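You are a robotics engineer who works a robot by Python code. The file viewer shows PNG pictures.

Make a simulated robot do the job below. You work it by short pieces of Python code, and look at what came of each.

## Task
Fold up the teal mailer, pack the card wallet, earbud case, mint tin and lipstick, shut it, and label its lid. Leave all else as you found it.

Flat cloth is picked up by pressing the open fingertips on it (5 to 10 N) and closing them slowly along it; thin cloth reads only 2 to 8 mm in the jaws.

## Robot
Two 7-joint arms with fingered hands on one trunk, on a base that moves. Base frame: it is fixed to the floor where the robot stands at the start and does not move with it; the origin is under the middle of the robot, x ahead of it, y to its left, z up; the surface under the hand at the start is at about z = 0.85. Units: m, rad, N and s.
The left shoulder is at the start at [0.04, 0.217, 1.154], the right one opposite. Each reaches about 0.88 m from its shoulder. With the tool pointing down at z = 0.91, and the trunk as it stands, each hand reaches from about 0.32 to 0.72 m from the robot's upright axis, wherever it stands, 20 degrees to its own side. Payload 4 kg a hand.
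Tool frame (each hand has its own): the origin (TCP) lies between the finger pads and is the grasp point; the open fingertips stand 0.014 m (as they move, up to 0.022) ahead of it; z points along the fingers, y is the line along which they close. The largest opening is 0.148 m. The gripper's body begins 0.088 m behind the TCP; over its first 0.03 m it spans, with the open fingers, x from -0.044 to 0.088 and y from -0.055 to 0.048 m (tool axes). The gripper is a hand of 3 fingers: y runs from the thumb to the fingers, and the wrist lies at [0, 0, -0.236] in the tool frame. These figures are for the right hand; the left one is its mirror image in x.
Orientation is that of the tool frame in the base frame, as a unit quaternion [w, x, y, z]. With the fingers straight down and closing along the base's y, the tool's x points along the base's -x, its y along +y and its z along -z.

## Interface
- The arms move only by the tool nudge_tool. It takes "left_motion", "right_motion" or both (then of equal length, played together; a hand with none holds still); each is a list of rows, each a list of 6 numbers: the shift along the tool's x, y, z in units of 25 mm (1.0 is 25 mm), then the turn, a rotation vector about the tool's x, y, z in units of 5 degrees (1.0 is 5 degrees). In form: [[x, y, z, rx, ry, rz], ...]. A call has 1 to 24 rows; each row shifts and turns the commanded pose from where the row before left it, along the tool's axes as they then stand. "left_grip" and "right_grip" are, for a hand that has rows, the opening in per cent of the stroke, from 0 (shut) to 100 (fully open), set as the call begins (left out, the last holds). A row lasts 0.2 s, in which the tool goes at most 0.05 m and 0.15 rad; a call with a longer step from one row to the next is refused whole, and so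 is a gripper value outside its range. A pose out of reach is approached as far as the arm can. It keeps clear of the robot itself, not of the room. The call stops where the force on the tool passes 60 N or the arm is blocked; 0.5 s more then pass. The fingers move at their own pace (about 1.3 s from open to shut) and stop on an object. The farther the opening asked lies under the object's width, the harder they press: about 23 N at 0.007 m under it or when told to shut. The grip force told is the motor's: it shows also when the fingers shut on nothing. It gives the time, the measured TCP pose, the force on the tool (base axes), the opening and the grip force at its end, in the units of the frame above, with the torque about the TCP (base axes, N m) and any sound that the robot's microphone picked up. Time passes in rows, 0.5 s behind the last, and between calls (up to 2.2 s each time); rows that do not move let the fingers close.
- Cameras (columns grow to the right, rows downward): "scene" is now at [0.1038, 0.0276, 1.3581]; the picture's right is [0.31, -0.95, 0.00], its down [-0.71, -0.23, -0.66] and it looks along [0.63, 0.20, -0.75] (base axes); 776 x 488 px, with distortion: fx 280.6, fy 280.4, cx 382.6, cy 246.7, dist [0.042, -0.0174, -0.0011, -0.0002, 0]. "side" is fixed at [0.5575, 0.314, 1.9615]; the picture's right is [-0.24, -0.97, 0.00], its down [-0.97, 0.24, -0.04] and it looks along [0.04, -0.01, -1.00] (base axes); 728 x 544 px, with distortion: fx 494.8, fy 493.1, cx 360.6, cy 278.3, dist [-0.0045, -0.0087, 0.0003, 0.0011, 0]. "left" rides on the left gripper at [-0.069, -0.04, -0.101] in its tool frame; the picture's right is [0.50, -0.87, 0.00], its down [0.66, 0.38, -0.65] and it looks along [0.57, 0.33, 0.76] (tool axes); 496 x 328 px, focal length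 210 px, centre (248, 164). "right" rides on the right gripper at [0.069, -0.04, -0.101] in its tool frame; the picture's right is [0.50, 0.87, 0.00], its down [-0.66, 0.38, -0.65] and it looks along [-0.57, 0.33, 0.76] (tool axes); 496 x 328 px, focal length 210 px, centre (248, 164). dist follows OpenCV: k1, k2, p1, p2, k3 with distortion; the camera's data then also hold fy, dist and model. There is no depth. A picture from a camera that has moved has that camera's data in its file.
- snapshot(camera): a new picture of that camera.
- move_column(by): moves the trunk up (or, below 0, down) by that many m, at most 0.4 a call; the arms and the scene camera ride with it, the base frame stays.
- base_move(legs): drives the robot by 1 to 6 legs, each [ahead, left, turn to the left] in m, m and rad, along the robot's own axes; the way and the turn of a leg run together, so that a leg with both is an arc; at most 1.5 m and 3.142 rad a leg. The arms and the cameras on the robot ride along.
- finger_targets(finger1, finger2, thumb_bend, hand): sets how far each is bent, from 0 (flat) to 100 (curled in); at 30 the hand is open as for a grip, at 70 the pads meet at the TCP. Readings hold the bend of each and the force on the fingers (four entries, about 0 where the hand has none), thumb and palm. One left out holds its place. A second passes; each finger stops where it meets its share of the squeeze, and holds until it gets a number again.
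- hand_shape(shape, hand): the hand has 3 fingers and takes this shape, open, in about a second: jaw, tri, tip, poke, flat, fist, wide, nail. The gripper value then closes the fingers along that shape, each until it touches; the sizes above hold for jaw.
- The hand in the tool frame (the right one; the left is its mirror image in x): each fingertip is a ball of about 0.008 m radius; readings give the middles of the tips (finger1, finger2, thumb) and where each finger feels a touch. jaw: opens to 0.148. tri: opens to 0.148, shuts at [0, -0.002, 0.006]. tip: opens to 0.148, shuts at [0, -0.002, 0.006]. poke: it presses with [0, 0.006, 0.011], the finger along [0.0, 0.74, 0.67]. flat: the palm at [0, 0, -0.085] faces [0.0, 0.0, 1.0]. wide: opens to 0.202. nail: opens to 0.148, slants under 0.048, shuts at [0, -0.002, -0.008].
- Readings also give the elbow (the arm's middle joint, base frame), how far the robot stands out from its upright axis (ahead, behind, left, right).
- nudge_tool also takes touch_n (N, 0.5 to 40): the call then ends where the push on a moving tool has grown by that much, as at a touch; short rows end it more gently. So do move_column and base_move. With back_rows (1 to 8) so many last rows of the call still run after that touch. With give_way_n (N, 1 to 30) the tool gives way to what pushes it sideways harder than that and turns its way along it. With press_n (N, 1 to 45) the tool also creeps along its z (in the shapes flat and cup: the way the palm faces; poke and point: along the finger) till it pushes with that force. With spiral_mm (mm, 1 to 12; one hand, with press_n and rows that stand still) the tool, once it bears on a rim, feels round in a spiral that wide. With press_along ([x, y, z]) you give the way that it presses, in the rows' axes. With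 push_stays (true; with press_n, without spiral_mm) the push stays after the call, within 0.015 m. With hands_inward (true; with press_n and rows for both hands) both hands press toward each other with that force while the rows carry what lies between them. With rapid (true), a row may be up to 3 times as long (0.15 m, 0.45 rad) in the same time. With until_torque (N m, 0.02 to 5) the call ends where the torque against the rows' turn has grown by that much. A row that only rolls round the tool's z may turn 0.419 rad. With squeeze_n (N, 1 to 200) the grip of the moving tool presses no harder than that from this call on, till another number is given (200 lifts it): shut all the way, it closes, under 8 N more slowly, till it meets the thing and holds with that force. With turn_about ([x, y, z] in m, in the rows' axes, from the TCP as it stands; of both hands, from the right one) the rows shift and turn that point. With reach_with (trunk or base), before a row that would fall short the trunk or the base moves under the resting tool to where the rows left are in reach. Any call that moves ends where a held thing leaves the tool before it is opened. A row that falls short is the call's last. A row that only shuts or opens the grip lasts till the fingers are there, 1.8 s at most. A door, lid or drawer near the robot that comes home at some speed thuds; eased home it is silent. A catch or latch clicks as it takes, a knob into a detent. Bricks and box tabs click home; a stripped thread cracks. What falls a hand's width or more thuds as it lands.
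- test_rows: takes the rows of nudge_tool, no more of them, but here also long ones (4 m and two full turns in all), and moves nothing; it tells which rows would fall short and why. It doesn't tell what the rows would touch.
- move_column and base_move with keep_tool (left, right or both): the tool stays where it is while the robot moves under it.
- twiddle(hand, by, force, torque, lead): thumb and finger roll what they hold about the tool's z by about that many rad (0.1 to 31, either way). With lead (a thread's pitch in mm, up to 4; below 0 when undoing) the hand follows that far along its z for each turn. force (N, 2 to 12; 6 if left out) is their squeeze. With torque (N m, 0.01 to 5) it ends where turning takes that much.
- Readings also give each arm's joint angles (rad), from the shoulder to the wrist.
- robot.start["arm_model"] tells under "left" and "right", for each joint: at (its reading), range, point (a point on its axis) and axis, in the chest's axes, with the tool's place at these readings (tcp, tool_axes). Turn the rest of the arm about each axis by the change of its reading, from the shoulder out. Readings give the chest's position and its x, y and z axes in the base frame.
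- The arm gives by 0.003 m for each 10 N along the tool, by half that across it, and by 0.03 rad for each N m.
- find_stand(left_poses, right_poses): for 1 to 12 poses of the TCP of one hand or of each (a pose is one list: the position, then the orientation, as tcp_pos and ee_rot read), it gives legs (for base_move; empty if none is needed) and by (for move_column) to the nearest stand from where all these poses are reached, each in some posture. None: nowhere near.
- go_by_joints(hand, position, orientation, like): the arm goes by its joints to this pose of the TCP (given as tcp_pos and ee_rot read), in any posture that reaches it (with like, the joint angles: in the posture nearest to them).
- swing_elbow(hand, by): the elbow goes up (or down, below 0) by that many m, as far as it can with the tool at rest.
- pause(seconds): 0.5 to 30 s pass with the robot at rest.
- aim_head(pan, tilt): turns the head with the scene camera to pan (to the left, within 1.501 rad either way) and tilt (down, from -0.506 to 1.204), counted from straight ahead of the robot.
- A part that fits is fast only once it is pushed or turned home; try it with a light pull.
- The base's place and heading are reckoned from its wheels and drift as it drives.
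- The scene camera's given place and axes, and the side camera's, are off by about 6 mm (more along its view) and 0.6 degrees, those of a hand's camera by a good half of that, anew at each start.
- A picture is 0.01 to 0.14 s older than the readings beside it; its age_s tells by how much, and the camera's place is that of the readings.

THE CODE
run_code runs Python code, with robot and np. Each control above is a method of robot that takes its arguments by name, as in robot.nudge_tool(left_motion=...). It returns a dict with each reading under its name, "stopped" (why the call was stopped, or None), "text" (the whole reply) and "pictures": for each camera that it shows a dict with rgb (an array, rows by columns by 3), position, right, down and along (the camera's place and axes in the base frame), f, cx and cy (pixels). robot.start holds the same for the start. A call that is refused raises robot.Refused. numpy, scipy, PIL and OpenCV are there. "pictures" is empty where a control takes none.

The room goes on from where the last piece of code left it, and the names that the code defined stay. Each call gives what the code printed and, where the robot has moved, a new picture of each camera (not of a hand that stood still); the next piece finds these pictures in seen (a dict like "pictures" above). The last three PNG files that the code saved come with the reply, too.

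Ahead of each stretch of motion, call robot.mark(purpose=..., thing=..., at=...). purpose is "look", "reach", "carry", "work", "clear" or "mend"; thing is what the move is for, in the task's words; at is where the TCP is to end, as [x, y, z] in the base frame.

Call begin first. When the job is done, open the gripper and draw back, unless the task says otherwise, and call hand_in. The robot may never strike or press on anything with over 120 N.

Request:
begin()

```text
The code runs in /workdir/runs/start0.
t: 0.0
left_tcp_pos: [0.3368, 0.3982, 0.9894]
left_ee_rot: [0.0, 0.0, 1.0, -0.002]
left_contact_force: [-0.1, -0.2, 0.1]
left_wrist_torque: [0.0, -0.01, -0.03]
left_finger_gap: 0.148
left_finger_force: 0.0
left_shape: jaw
left_bend: [30.0, 30.0, 30.0]
left_finger forces: [0.0, 0.0, 0.0, 0.0, 0.0, 0.1]
left_fingertips: [[-0.071, 0.0408, 0.0052], [0.071, 0.041, 0.005], [-0.0001, -0.0822, 0.0053]]
left_joint angles: [1.29, 1.388, -0.977, 2.208, -2.3, 2.354, -1.623]
left_elbow: [0.1329, 0.5715, 1.1434]
right_tcp_pos: [0.4875, -0.0531, 1.0007]
right_ee_rot: [0.0, 0.001, 1.0, -0.001]
right_contact_force: [0.4, 0.1, -0.2]
right_wrist_torque: [-0.01, 0.02, -0.01]
right_finger_gap: 0.148
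right_finger_force: 0.1
right_shape: jaw
right_bend: [30.0, 30.0, 30.0]
right_finger forces: [0.0, 0.0, 0.0, 0.0, 0.0, 0.0]
right_fingertips: [[0.0717, 0.0415, 0.0061], [-0.0707, 0.0407, 0.0054], [0.0001, -0.0825, 0.0059]]
right_joint angles: [1.723, 0.358, -1.517, 1.679, -2.105, 2.04, 2.218]
right_elbow: [0.3897, -0.3185, 1.2077]
trunk travel left (down, up): [-0.325, 0.181]
robot x, y, heading: [0.0007, 0.0028, -0.001]
stands out: [0.57, 0.276, 0.645, 0.375]
chest position: [0.0056, 0.0029, 1.1531]
chest axes: [[1.0, 0.0, -0.004], [0.0, 1.0, -0.0016], [0.004, 0.0016, 1.0]]
head pan, tilt: [0.314, 0.841]
at 0 s; pictures: scene, right, left, side
```

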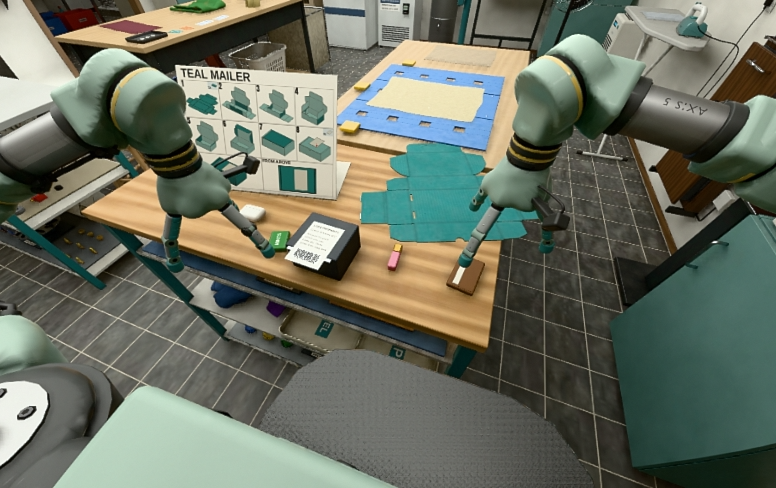

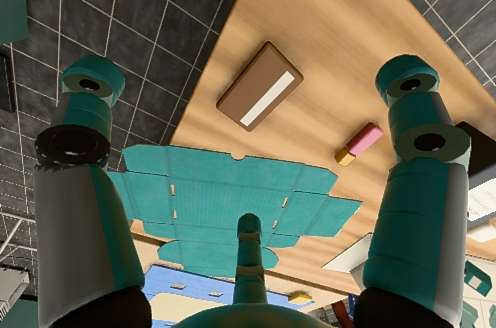

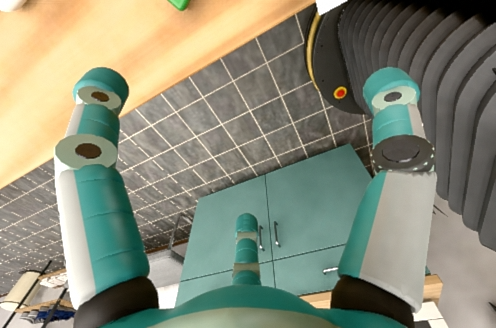

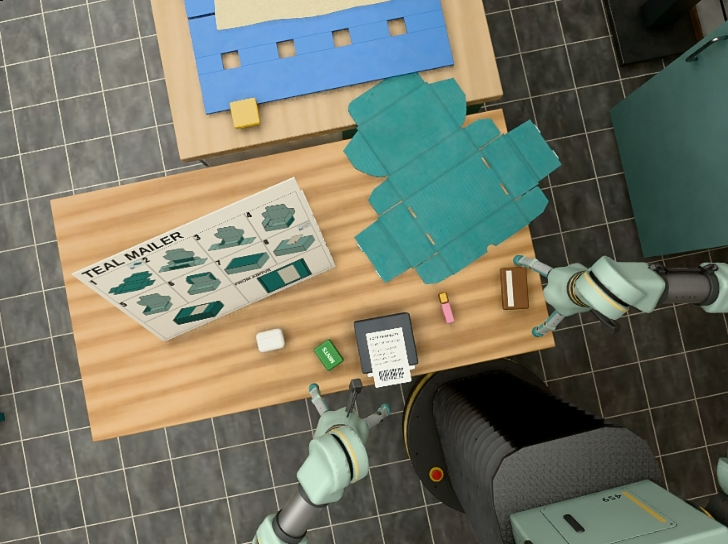

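```python
from PIL import Image
import cv2, json
print(robot.start.keys())
P=robot.start['pictures']
for k,v in P.items():
    print(k,{a:(b if a!='rgb' else b.shape) for a,b in v.items()})
def crop(img,box,s,name):
    im=Image.fromarray(img).crop(box)
    im=im.resize((int(im.width*s),int(im.height*s)),Image.LANCZOS); im.save(name)
crop(P['scene']['rgb'],(165,55,365,210),6,'a.png')
crop(P['side']['rgb'],(60,165,350,350),4.5,'b.png')
crop(P['side']['rgb'],(325,55,585,305),4.5,'c.png')
print(robot.start['arm_model'])
print([m for m in dir(robot) if not m.startswith('_')])
```

```text
dict_keys(['stopped', 'text', 't', 'left_tcp_pos', 'left_ee_rot', 'left_contact_force', 'left_wrist_torque', 'left_finger_gap', 'left_finger_force', 'left_shape', 'left_bend', 'left_finger forces', 'left_fingertips', 'left_joint angles', 'left_elbow', 'right_tcp_pos', 'right_ee_rot', 'right_contact_force', 'right_wrist_torque', 'right_finger_gap', 'right_finger_force', 'right_shape', 'right_bend', 'right_finger forces', 'right_fingertips', 'right_joint angles', 'right_elbow', 'trunk travel left (down, up)', 'robot x, y, heading', 'stands out', 'chest position', 'chest axes', 'head pan, tilt', 'pictures', 'arm_model'])
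scene {'position': array([0.1038, 0.0276, 1.3581]), 'right': array([ 3.091e-01, -9.510e-01,  3.000e-04]), 'down': array([-0.7121, -0.2316, -0.6627]), 'along': array([ 0.6303,  0.2047, -0.7488]), 'f': 280.6, 'cx': 382.6, 'cy': 246.7, 'fy': 280.4, 'dist': array([ 0.042 , -0.0174, -0.0011, -0.0002,  0.    ]), 'model': 'radial', 'age_s': 0.056, 'rgb': (488, 776, 3)}
right {'position': array([ 0.4177, -0.0923,  1.1009]), 'right': array([-0.5006,  0.8656, -0.0011]), 'down': array([0.6552, 0.3797, 0.6532]), 'along': array([ 0.5658,  0.3263, -0.7572]), 'f': 210.2, 'cx': 248.0, 'cy': 164.0, 'age_s': 0.034, 'rgb': (328, 496, 3)}
left {'position': array([0.4076, 0.3576, 1.0899]), 'right': array([-0.5022, -0.8648,  0.0015]), 'down': array([-0.6532,  0.3804,  0.6547]), 'along': array([-0.5667,  0.3277, -0.756 ]), 'f': 210.2, 'cx': 248.0, 'cy': 164.0, 'age_s': 0.023, 'rgb': (328, 496, 3)}
side {'position': array([0.5575, 0.314 , 1.9615]), 'right': array([-0.2439, -0.9698,  0.    ]), 'down': array([-0.9688,  0.2437, -0.0449]), 'along': array([ 0.0435, -0.0109, -0.999 ]), 'f': 494.8, 'cx': 360.6, 'cy': 278.3, 'fy': 493.1, 'dist': array([-0.0045, -0.0087,  0.0003,  0.0011,  0.    ]), 'model': 'radial', 'age_s': 0.07, 'rgb': (544, 728, 3)}
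{'left': {'at': [1.29015, 1.38754, -0.97686, 2.20749, -2.29965, 2.3541, -1.62263], 'range': [[-1.15192, 2.96706], [-0.40143, 2.56563], [-2.56563, 2.56563], [0.03491, 2.51327], [-2.86234, 2.86234], [-2.86234, 2.86234], [-3.00197, 3.00197]], 'point': [[0.0354, 0.1446, 0.0012], [0.0354, 0.2148, 0.0013], [0.0546, 0.3225, -0.004], [0.1276, 0.5694, -0.0068], [0.2063, 0.5276, 0.0227], [0.3289, 0.3942, 0.0761], [0.3293, 0.3943, 0.0211]], 'axis': [[0.0, -1.0, -0.0016], [0.2731, -0.0015, 0.962], [-0.1752, -0.9833, 0.0482], [0.303, -0.1005, -0.9477], [-0.649, 0.7064, -0.2824], [-0.0487, 0.8638, 0.5015], [-0.0074, -0.0019, 1.0]], 'slides': [False, False, False, False, False, False, False], 'tcp': [0.3306, 0.3946, -0.1596], 'tool_axes': [[-1.0, -0.0001, -0.0074], [-0.0001, 1.0, 0.0019], [0.0074, 0.0019, -1.0]]}, 'right': {'at': [1.72194, 0.35744, -1.51687, 1.67848, -2.10452, 2.03977, 2.21919], 'range': [[-1.15192, 2.96706], [-0.40143, 2.56563], [-2.56563, 2.56563], [0.03491, 2.51327], [-2.86234, 2.86234], [-2.86234, 2.86234], [-3.00197, 3.00197]], 'point': [[0.0354, -0.1482, 0.0007], [0.0354, -0.2184, 0.0006], [0.1368, -0.2567, 0.0164], [0.3836, -0.3181, 0.0565], [0.4333, -0.2396, 0.0694], [0.4777, -0.0568, 0.0869], [0.4781, -0.0567, 0.0319]], 'axis': [[0.0, -1.0, -0.0016], [0.1544, 0.0015, -0.988], [0.9255, -0.3502, 0.1441], [-0.1729, -0.0521, 0.9836], [0.2354, 0.9675, 0.0926], [-0.5191, 0.6914, -0.5025], [0.0073, 0.0022, -1.0]], 'slides': [False, False, False, False, False, False, False], 'tcp': [0.4795, -0.0563, -0.1488], 'tool_axes': [[-1.0, 0.0002, -0.0073], [0.0002, 1.0, 0.0022], [0.0073, 0.0022, -1.0]]}}
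['Refused', 'start']
at 0 s; pictures: a.png, b.png, c.png
```

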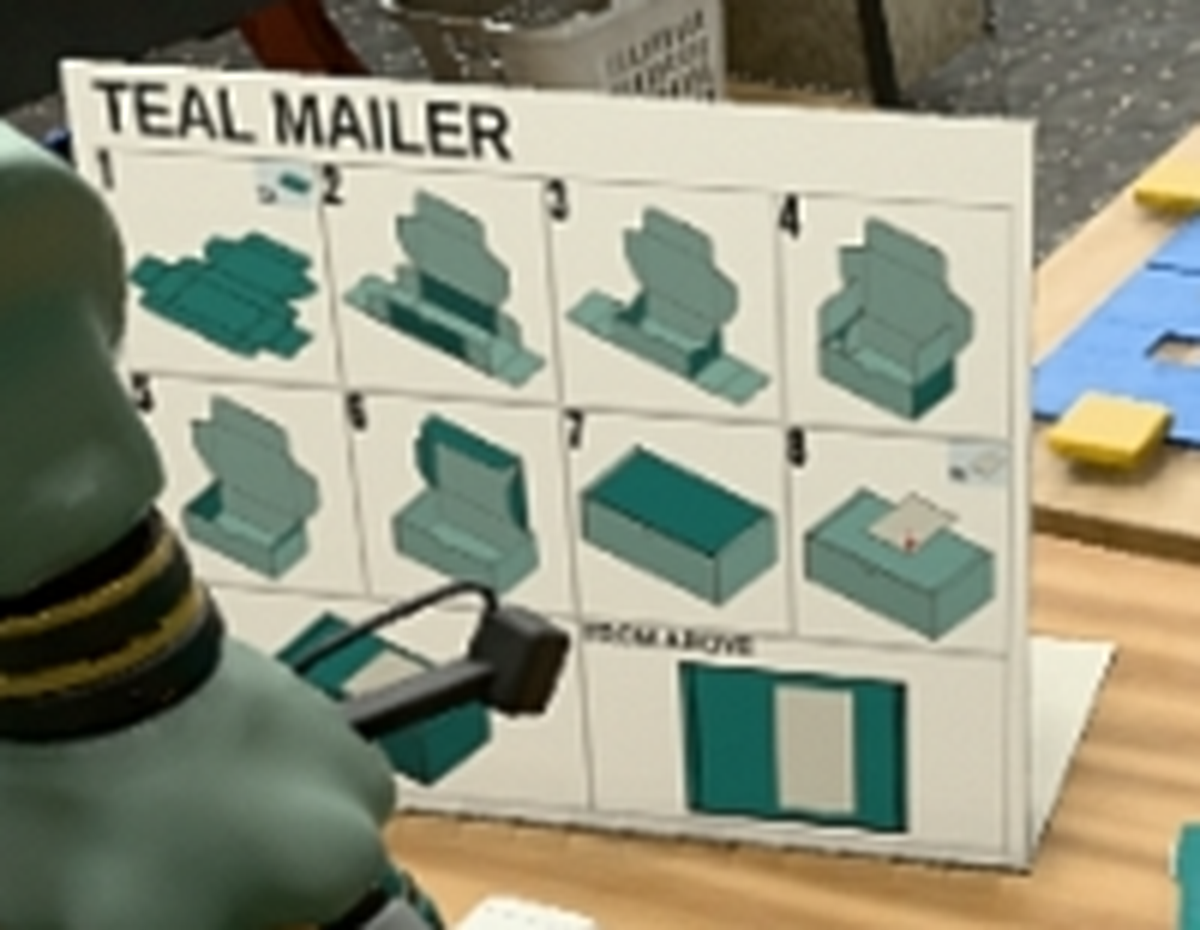

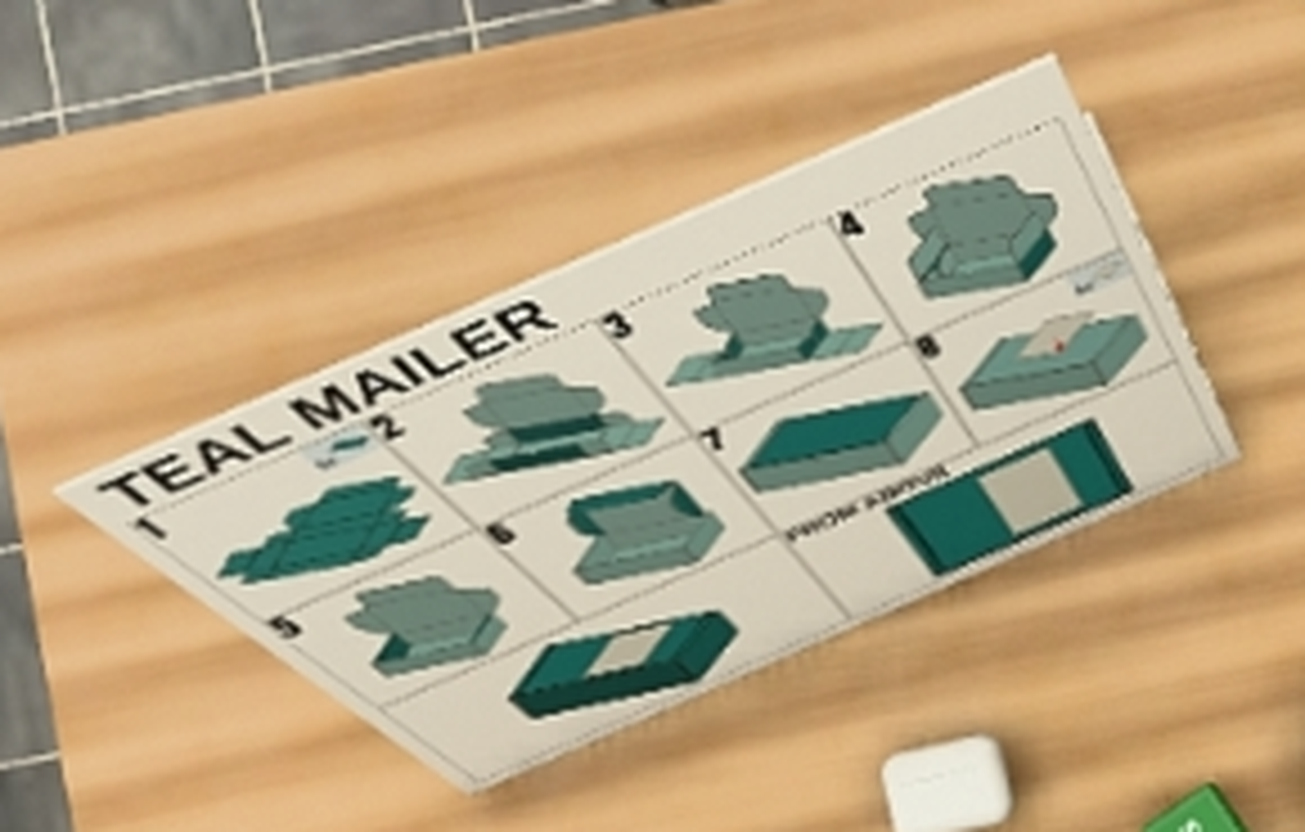

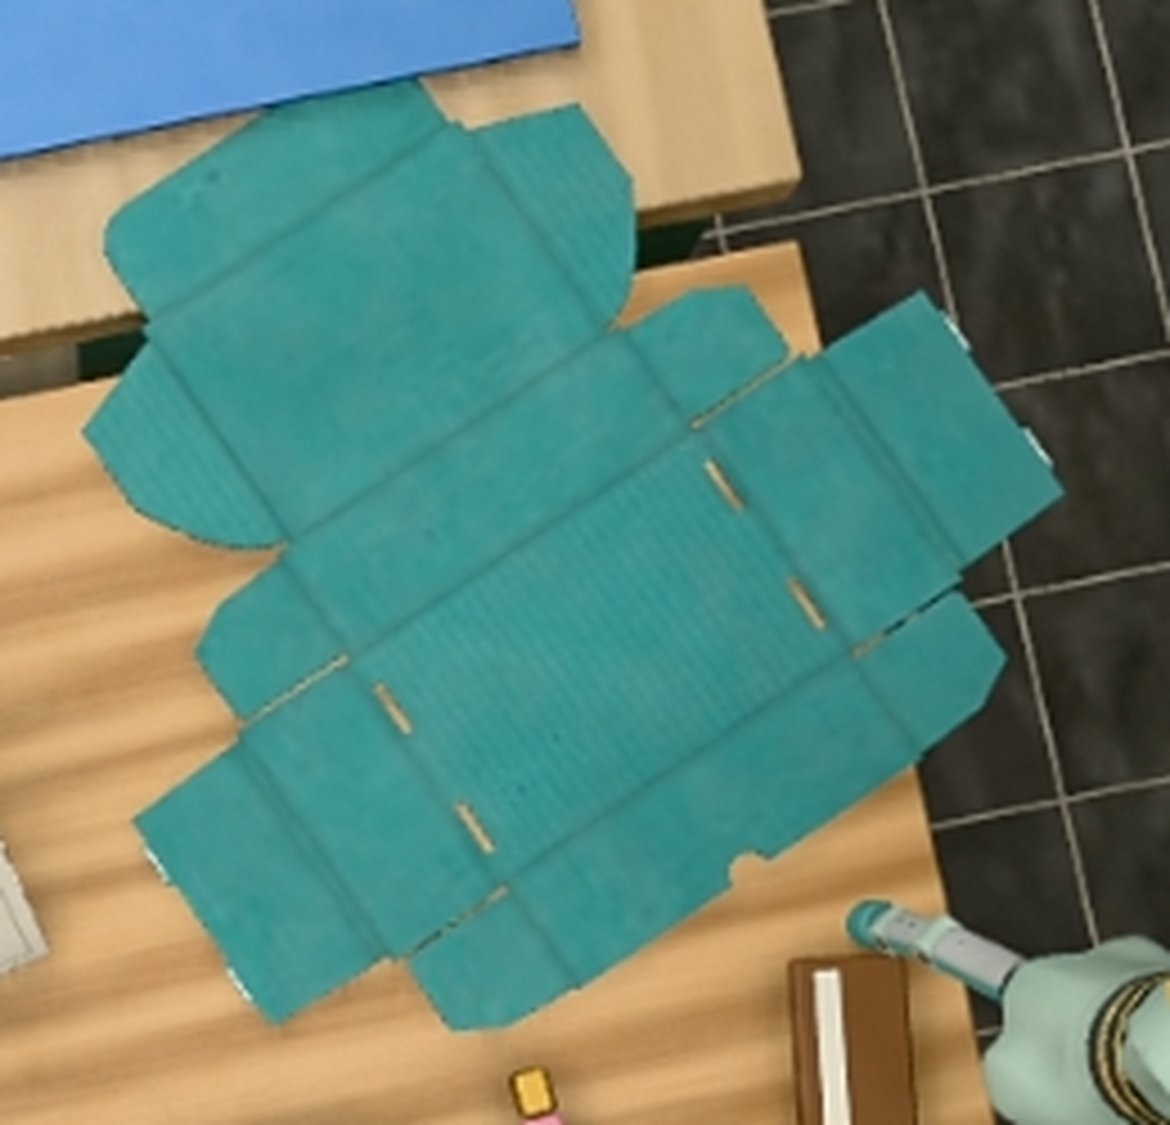

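```python
import numpy as np, cv2
from PIL import Image, ImageDraw
from scipy.spatial.transform import Rotation as Rot
np.set_printoptions(precision=4,suppress=True,linewidth=160)
def camK(c):
    return np.array([[c['f'],0,c['cx']],[0,c.get('fy',c['f']),c['cy']],[0,0,1.]]), np.array(c.get('dist',np.zeros(5)),float)
def camR(c):
    M=np.array([c['right'],c['down'],c['along']],float)
    u,s,vt=np.linalg.svd(M); return u@vt
def proj(c,pts):
    pts=np.atleast_2d(np.array(pts,float)); K,d=camK(c)
    q=(pts-c['position'])@camR(c).T
    x=q[:,0]/q[:,2]; y=q[:,1]/q[:,2]; r2=x*x+y*y
    k=1+d[0]*r2+d[1]*r2**2+d[4]*r2**3
    xd=x*k+2*d[2]*x*y+d[3]*(r2+2*x*x); yd=y*k+d[2]*(r2+2*y*y)+2*d[3]*x*y
    return np.stack([K[0,0]*xd+K[0,2],K[1,1]*yd+K[1,2]],1)
def ray(c,uv):
    K,d=camK(c)
    n=cv2.undistortPointsIter(np.array(uv,float).reshape(-1,1,2),K,d,None,None,(3,50,1e-9)).reshape(-1,2)
    v=np.c_[n,np.ones(len(n))]@camR(c)
    return v/np.linalg.norm(v,axis=1)[:,None]
def back(c,uv,z):
    v=ray(c,uv); t=(z-c['position'][2])/v[:,2]
    return c['position']+v*t[:,None]
def tri(obs):
    A=np.zeros((3,3)); b=np.zeros(3)
    for c,uv in obs:
        v=ray(c,[uv])[0]; M=np.eye(3)-np.outer(v,v); A+=M; b+=M@c['position']
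    p=np.linalg.solve(A,b)
    return p,[np.round(proj(c,p)[0]-uv,1) for c,uv in obs]
def crop(img,box,s,name,grid=None):
    im=Image.fromarray(img).crop(box)
    im=im.resize((int(im.width*s),int(im.height*s)),Image.BICUBIC)
    if grid:
        dr=ImageDraw.Draw(im)
        for u in range((box[0]//grid+1)*grid,box[2],grid):
            X=(u-box[0]+.5)*s; dr.line([X,0,X,8],fill='yellow'); dr.text((X+2,8),str(u),fill='yellow')
        for v in range((box[1]//grid+1)*grid,box[3],grid):
            Y=(v-box[1]+.5)*s; dr.line([0,Y,8,Y],fill='yellow'); dr.text((10,Y-5),str(v),fill='yellow')
    im.save(name)
def ortho(c,z,xr,yr,res=0.001,name=None,grid=0.05,F=None):
    # picture: up=+x, left=+y (of frame F=(origin,yaw))
    xs=np.arange(xr[1],xr[0],-res); ys=np.arange(yr[1],yr[0],-res)
    X,Y=np.meshgrid(xs,ys,indexing='ij')
    if F is not None:
        o,a=F; X,Y=o[0]+np.cos(a)*X-np.sin(a)*Y,o[1]+np.sin(a)*X+np.cos(a)*Y
    uv=proj(c,np.c_[X.ravel(),Y.ravel(),np.full(X.size,z)]).reshape(X.shape+(2,)).astype(np.float32)
    im=Image.fromarray(cv2.remap(c['rgb'],uv[...,0],uv[...,1],cv2.INTER_CUBIC))
    if grid:
        dr=ImageDraw.Draw(im)
        gx=np.arange(np.ceil(xr[0]/grid),np.floor(xr[1]/grid)+1)*grid; gy=np.arange(np.ceil(yr[0]/grid),np.floor(yr[1]/grid)+1)*grid
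        for x in gx:
            r=(xr[1]-x)/res; dr.text((2,r-5),'%.2f'%x,fill='yellow')
            for y in gy:
                q=(yr[1]-y)/res; dr.line([q-3,r,q+3,r],fill='red'); dr.line([q,r-3,q,r+3],fill='red')
        for y in gy: dr.text(((yr[1]-y)/res-10,2),'%.2f'%y,fill='yellow')
    if name: im.save(name)
    return im
P0=robot.start['pictures']
ortho(P0['side'],0.85,(0.25,1.15),(-0.35,0.95),name='a.png')
ortho(P0['scene'],0.85,(0.25,1.15),(-0.35,0.95),name='b.png')
ortho(P0['right'],0.85,(0.25,1.15),(-0.35,0.95),name='c.png')
```

```text
at 0 s; pictures: a.png, b.png, c.png
```

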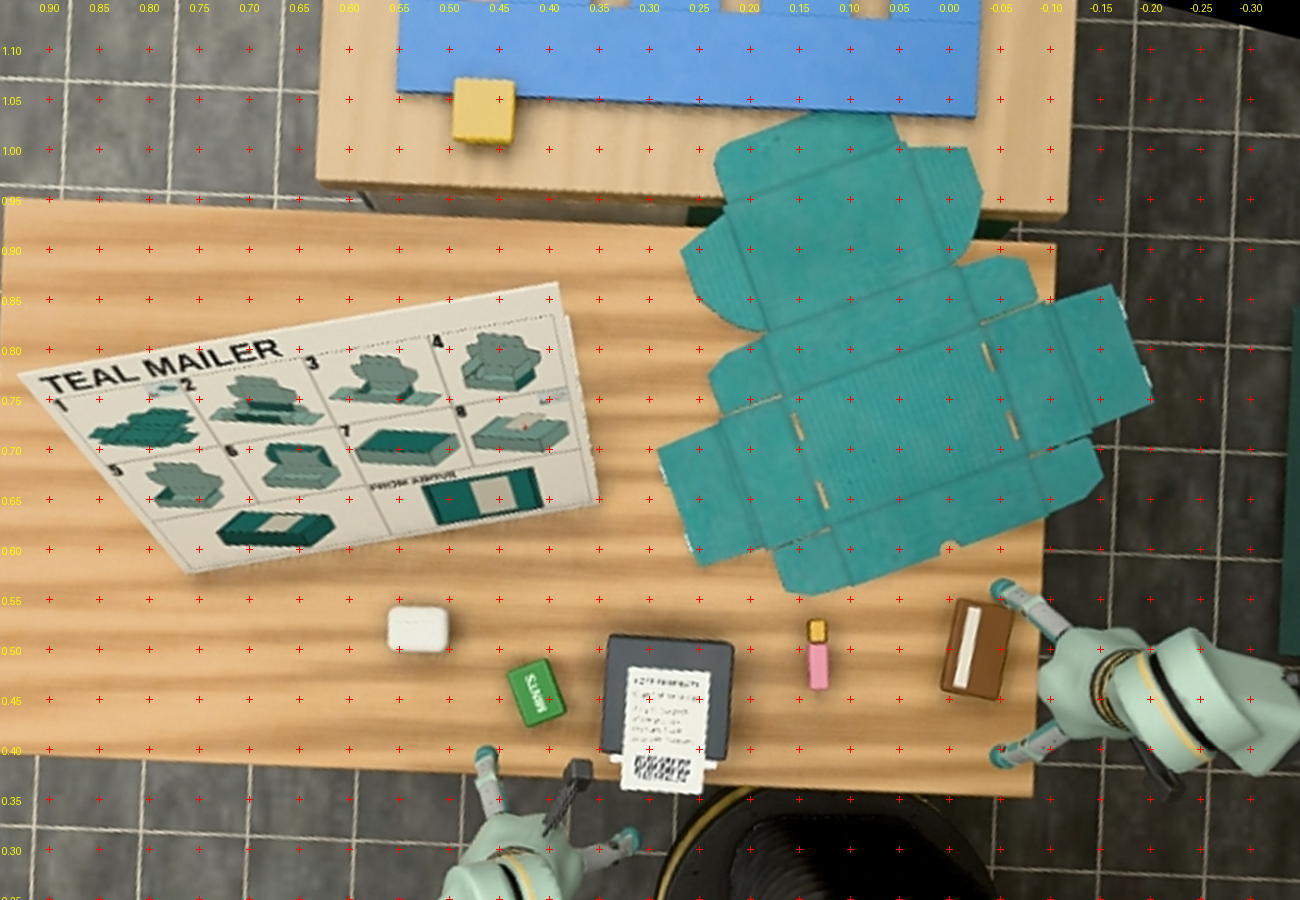

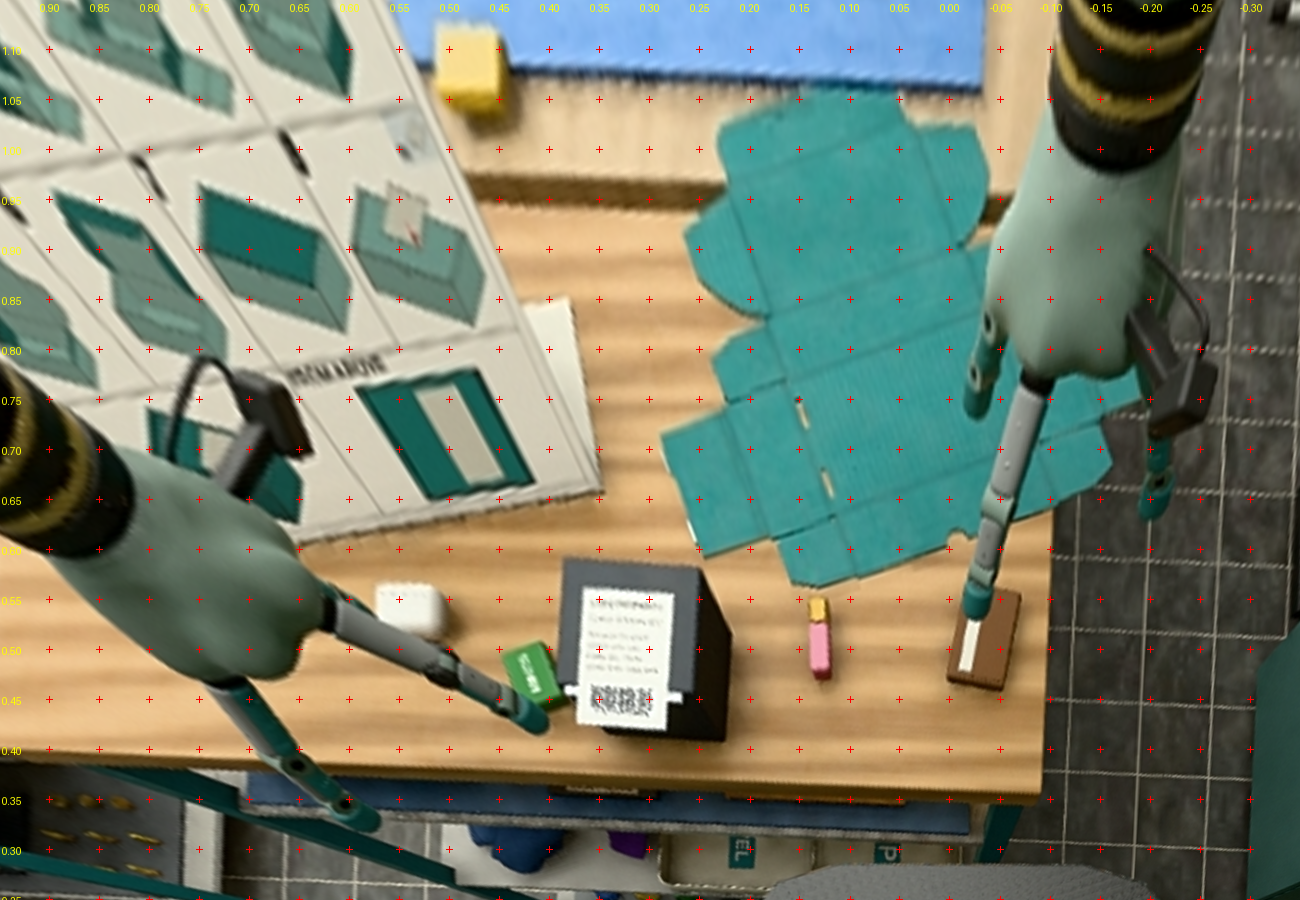

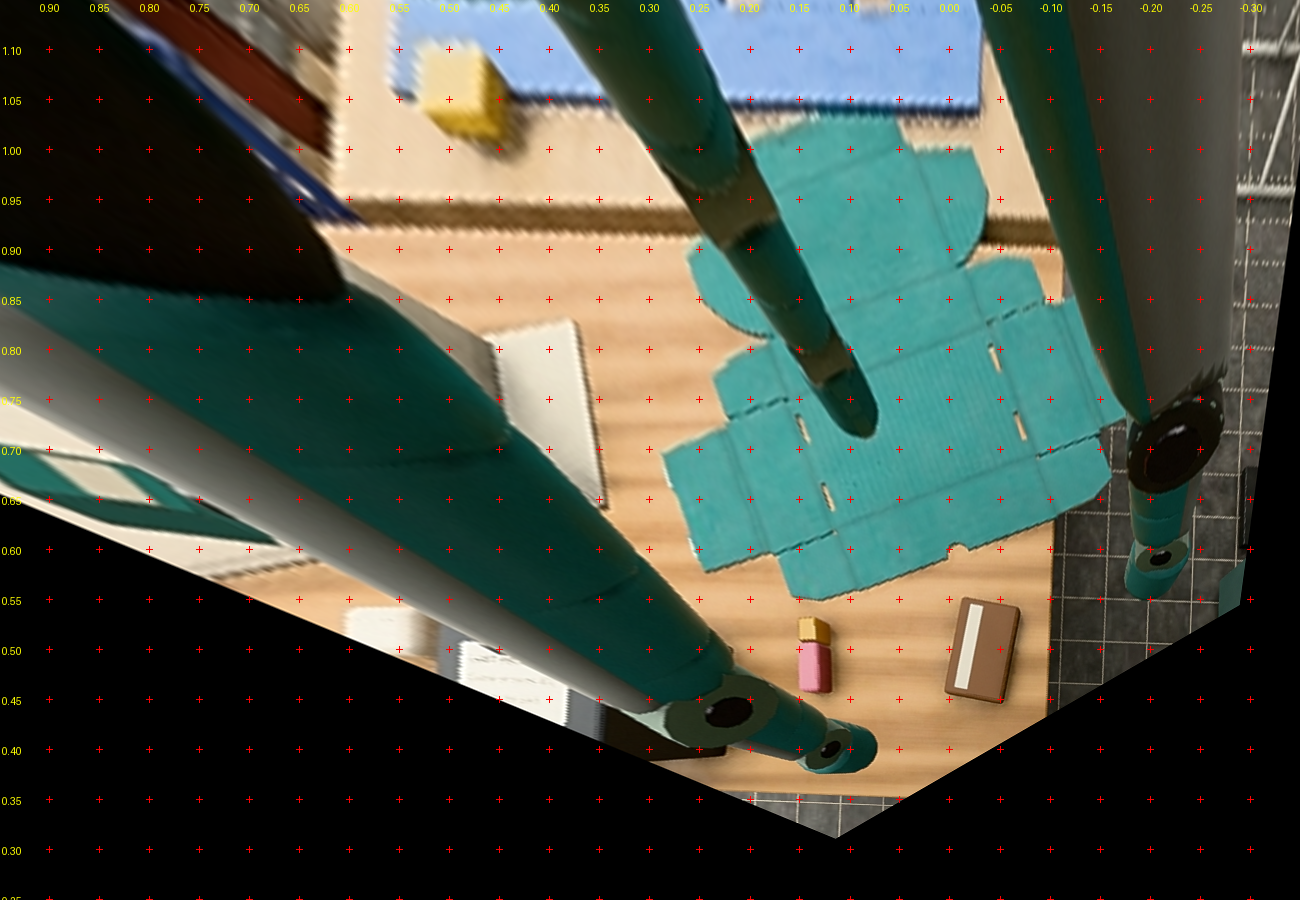

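```python
F0=((0.7245,0.042),np.radians(19.5))
ortho(P0['side'],0.853,(-0.16,0.36),(-0.27,0.27),res=0.0004,name='a.png',F=F0,grid=0.02)
crop(P0['side']['rgb'],(240,255,560,410),4.5,'b.png',grid=20)
crop(P0['scene']['rgb'],(230,190,500,305),5,'c.png',grid=20)
```

```text
at 0 s; pictures: a.png, b.png, c.png
```

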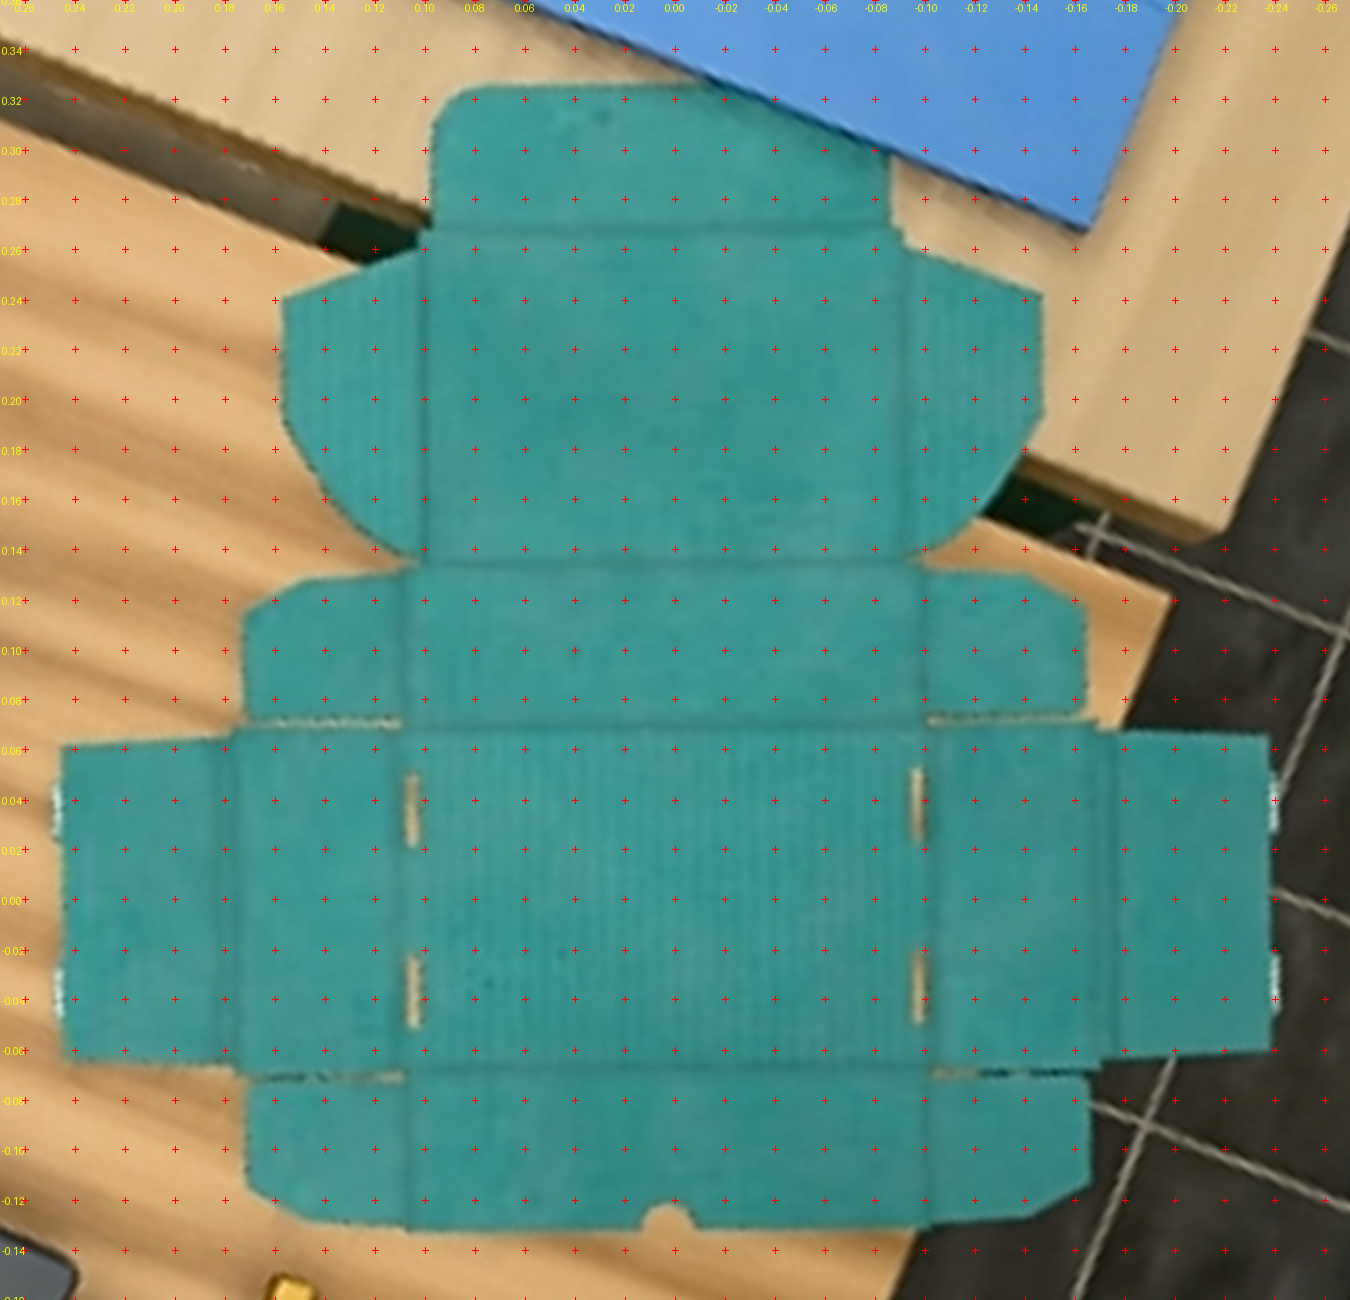

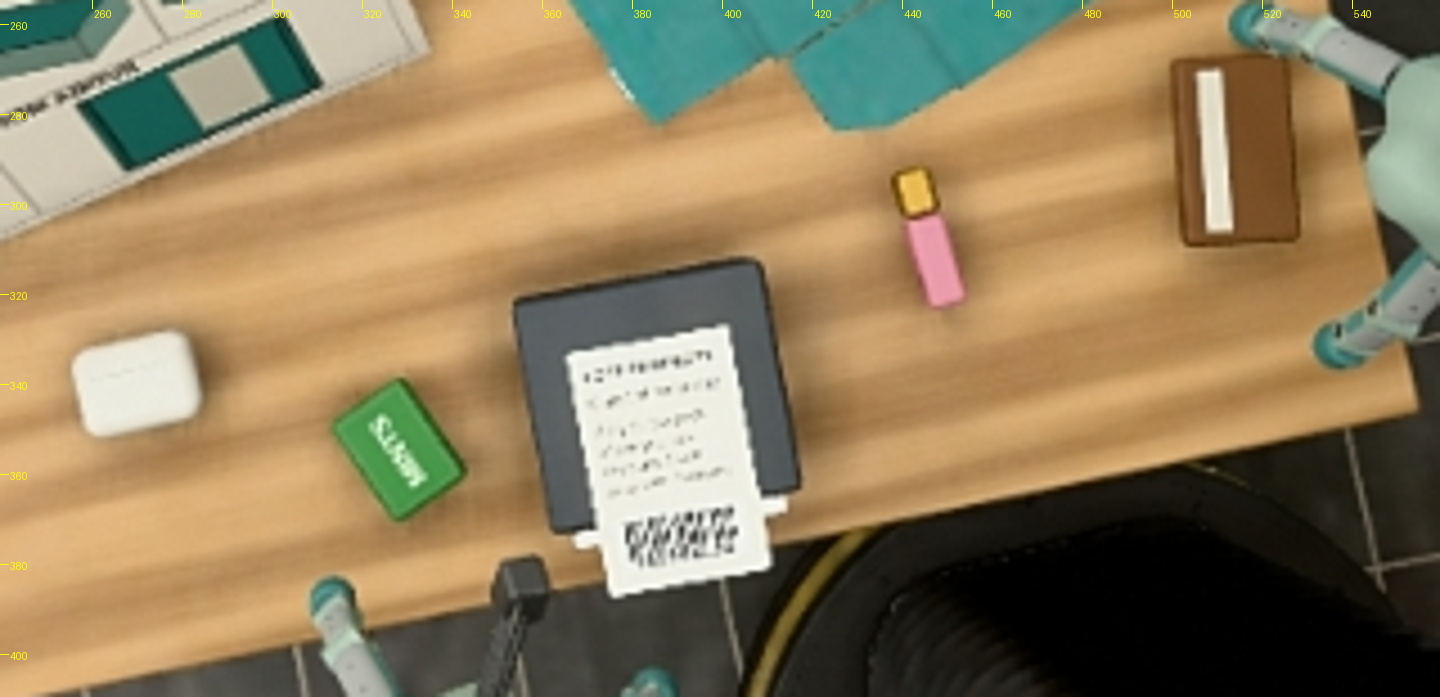

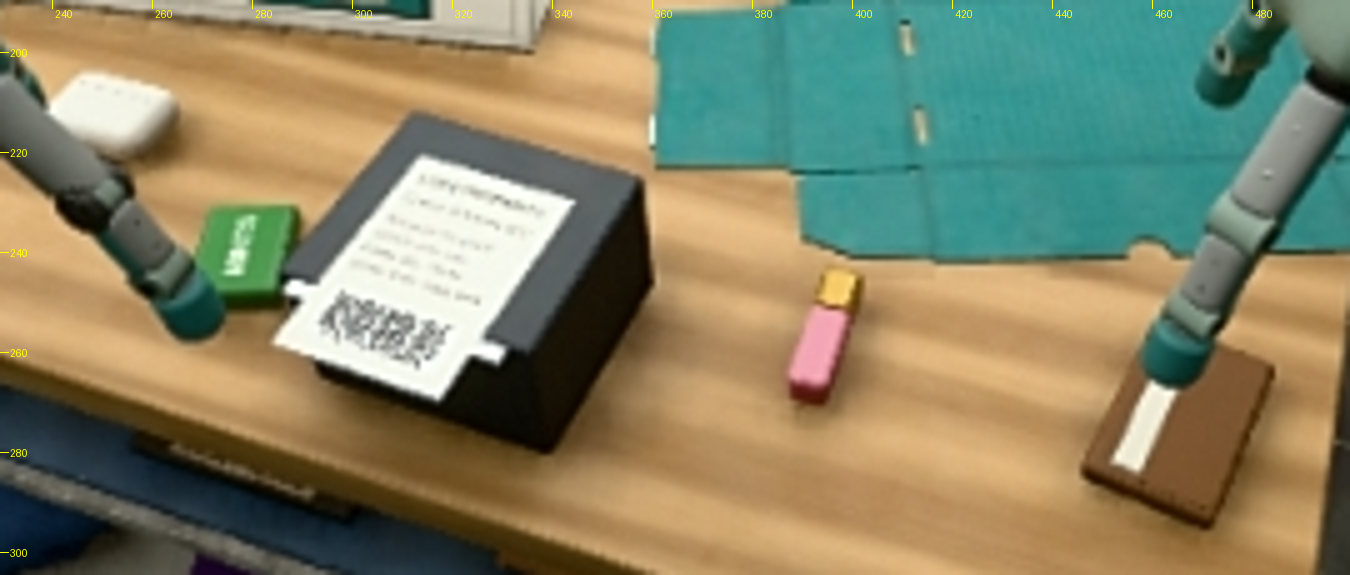

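```python
def Rq(q): return Rot.from_quat([q[1],q[2],q[3],q[0]]).as_matrix()
def qR(R):
    x,y,z,w=Rot.from_matrix(R).as_quat(); return [w,x,y,z]
def pose(r,h): return np.array(r[h+'_tcp_pos'],float),Rq(r[h+'_ee_rot'])
def tips(r,h):
    p,R=pose(r,h); return p+np.array(r[h+'_fingertips'])@R.T
def overlay(c,pts,box,s,name,lines=None,grid=10):
    crop(c['rgb'],box,s,name,grid=grid)
    im=Image.open(name); dr=ImageDraw.Draw(im)
    f=lambda uv:((uv[0]-box[0]+.5)*s,(uv[1]-box[1]+.5)*s)
    if pts is not None and len(pts):
        for uv in proj(c,pts):
            x,y=f(uv); dr.line([x-5,y,x+5,y],fill='red'); dr.line([x,y-5,x,y+5],fill='red')
    for L in (lines or []):
        dr.line([f(uv) for uv in proj(c,L)],fill='magenta')
    im.save(name)
S0=robot.start
T=np.r_[tips(S0,'left'),tips(S0,'right')]
print(T); print(proj(P0['side'],T)); print(proj(P0['scene'],T))
overlay(P0['side'],T,(290,240,640,450),4,'a.png',grid=20)
overlay(P0['scene'],T,(450,120,590,280),7,'b.png')
overlay(P0['scene'],T,(140,130,290,290),7,'c.png')
```

```text
[[ 0.4078  0.439   0.984 ]
 [ 0.2658  0.4392  0.9842]
 [ 0.3369  0.316   0.9844]
 [ 0.4159 -0.0115  0.9945]
 [ 0.5583 -0.0126  0.9952]
 [ 0.4872 -0.1356  0.995 ]]
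[[317.3951 389.9365]
 [334.8666 461.1222]
 [387.2139 409.9556]
 [540.5475 330.1627]
 [522.3147 259.4985]
 [592.4236 279.2925]]
[[230.775  214.024 ]
 [173.4611 269.2212]
 [264.9318 255.2778]
 [464.1414 263.6195]
 [474.1629 208.8207]
 [544.3257 249.7993]]
at 0 s; pictures: a.png, b.png, c.png
```

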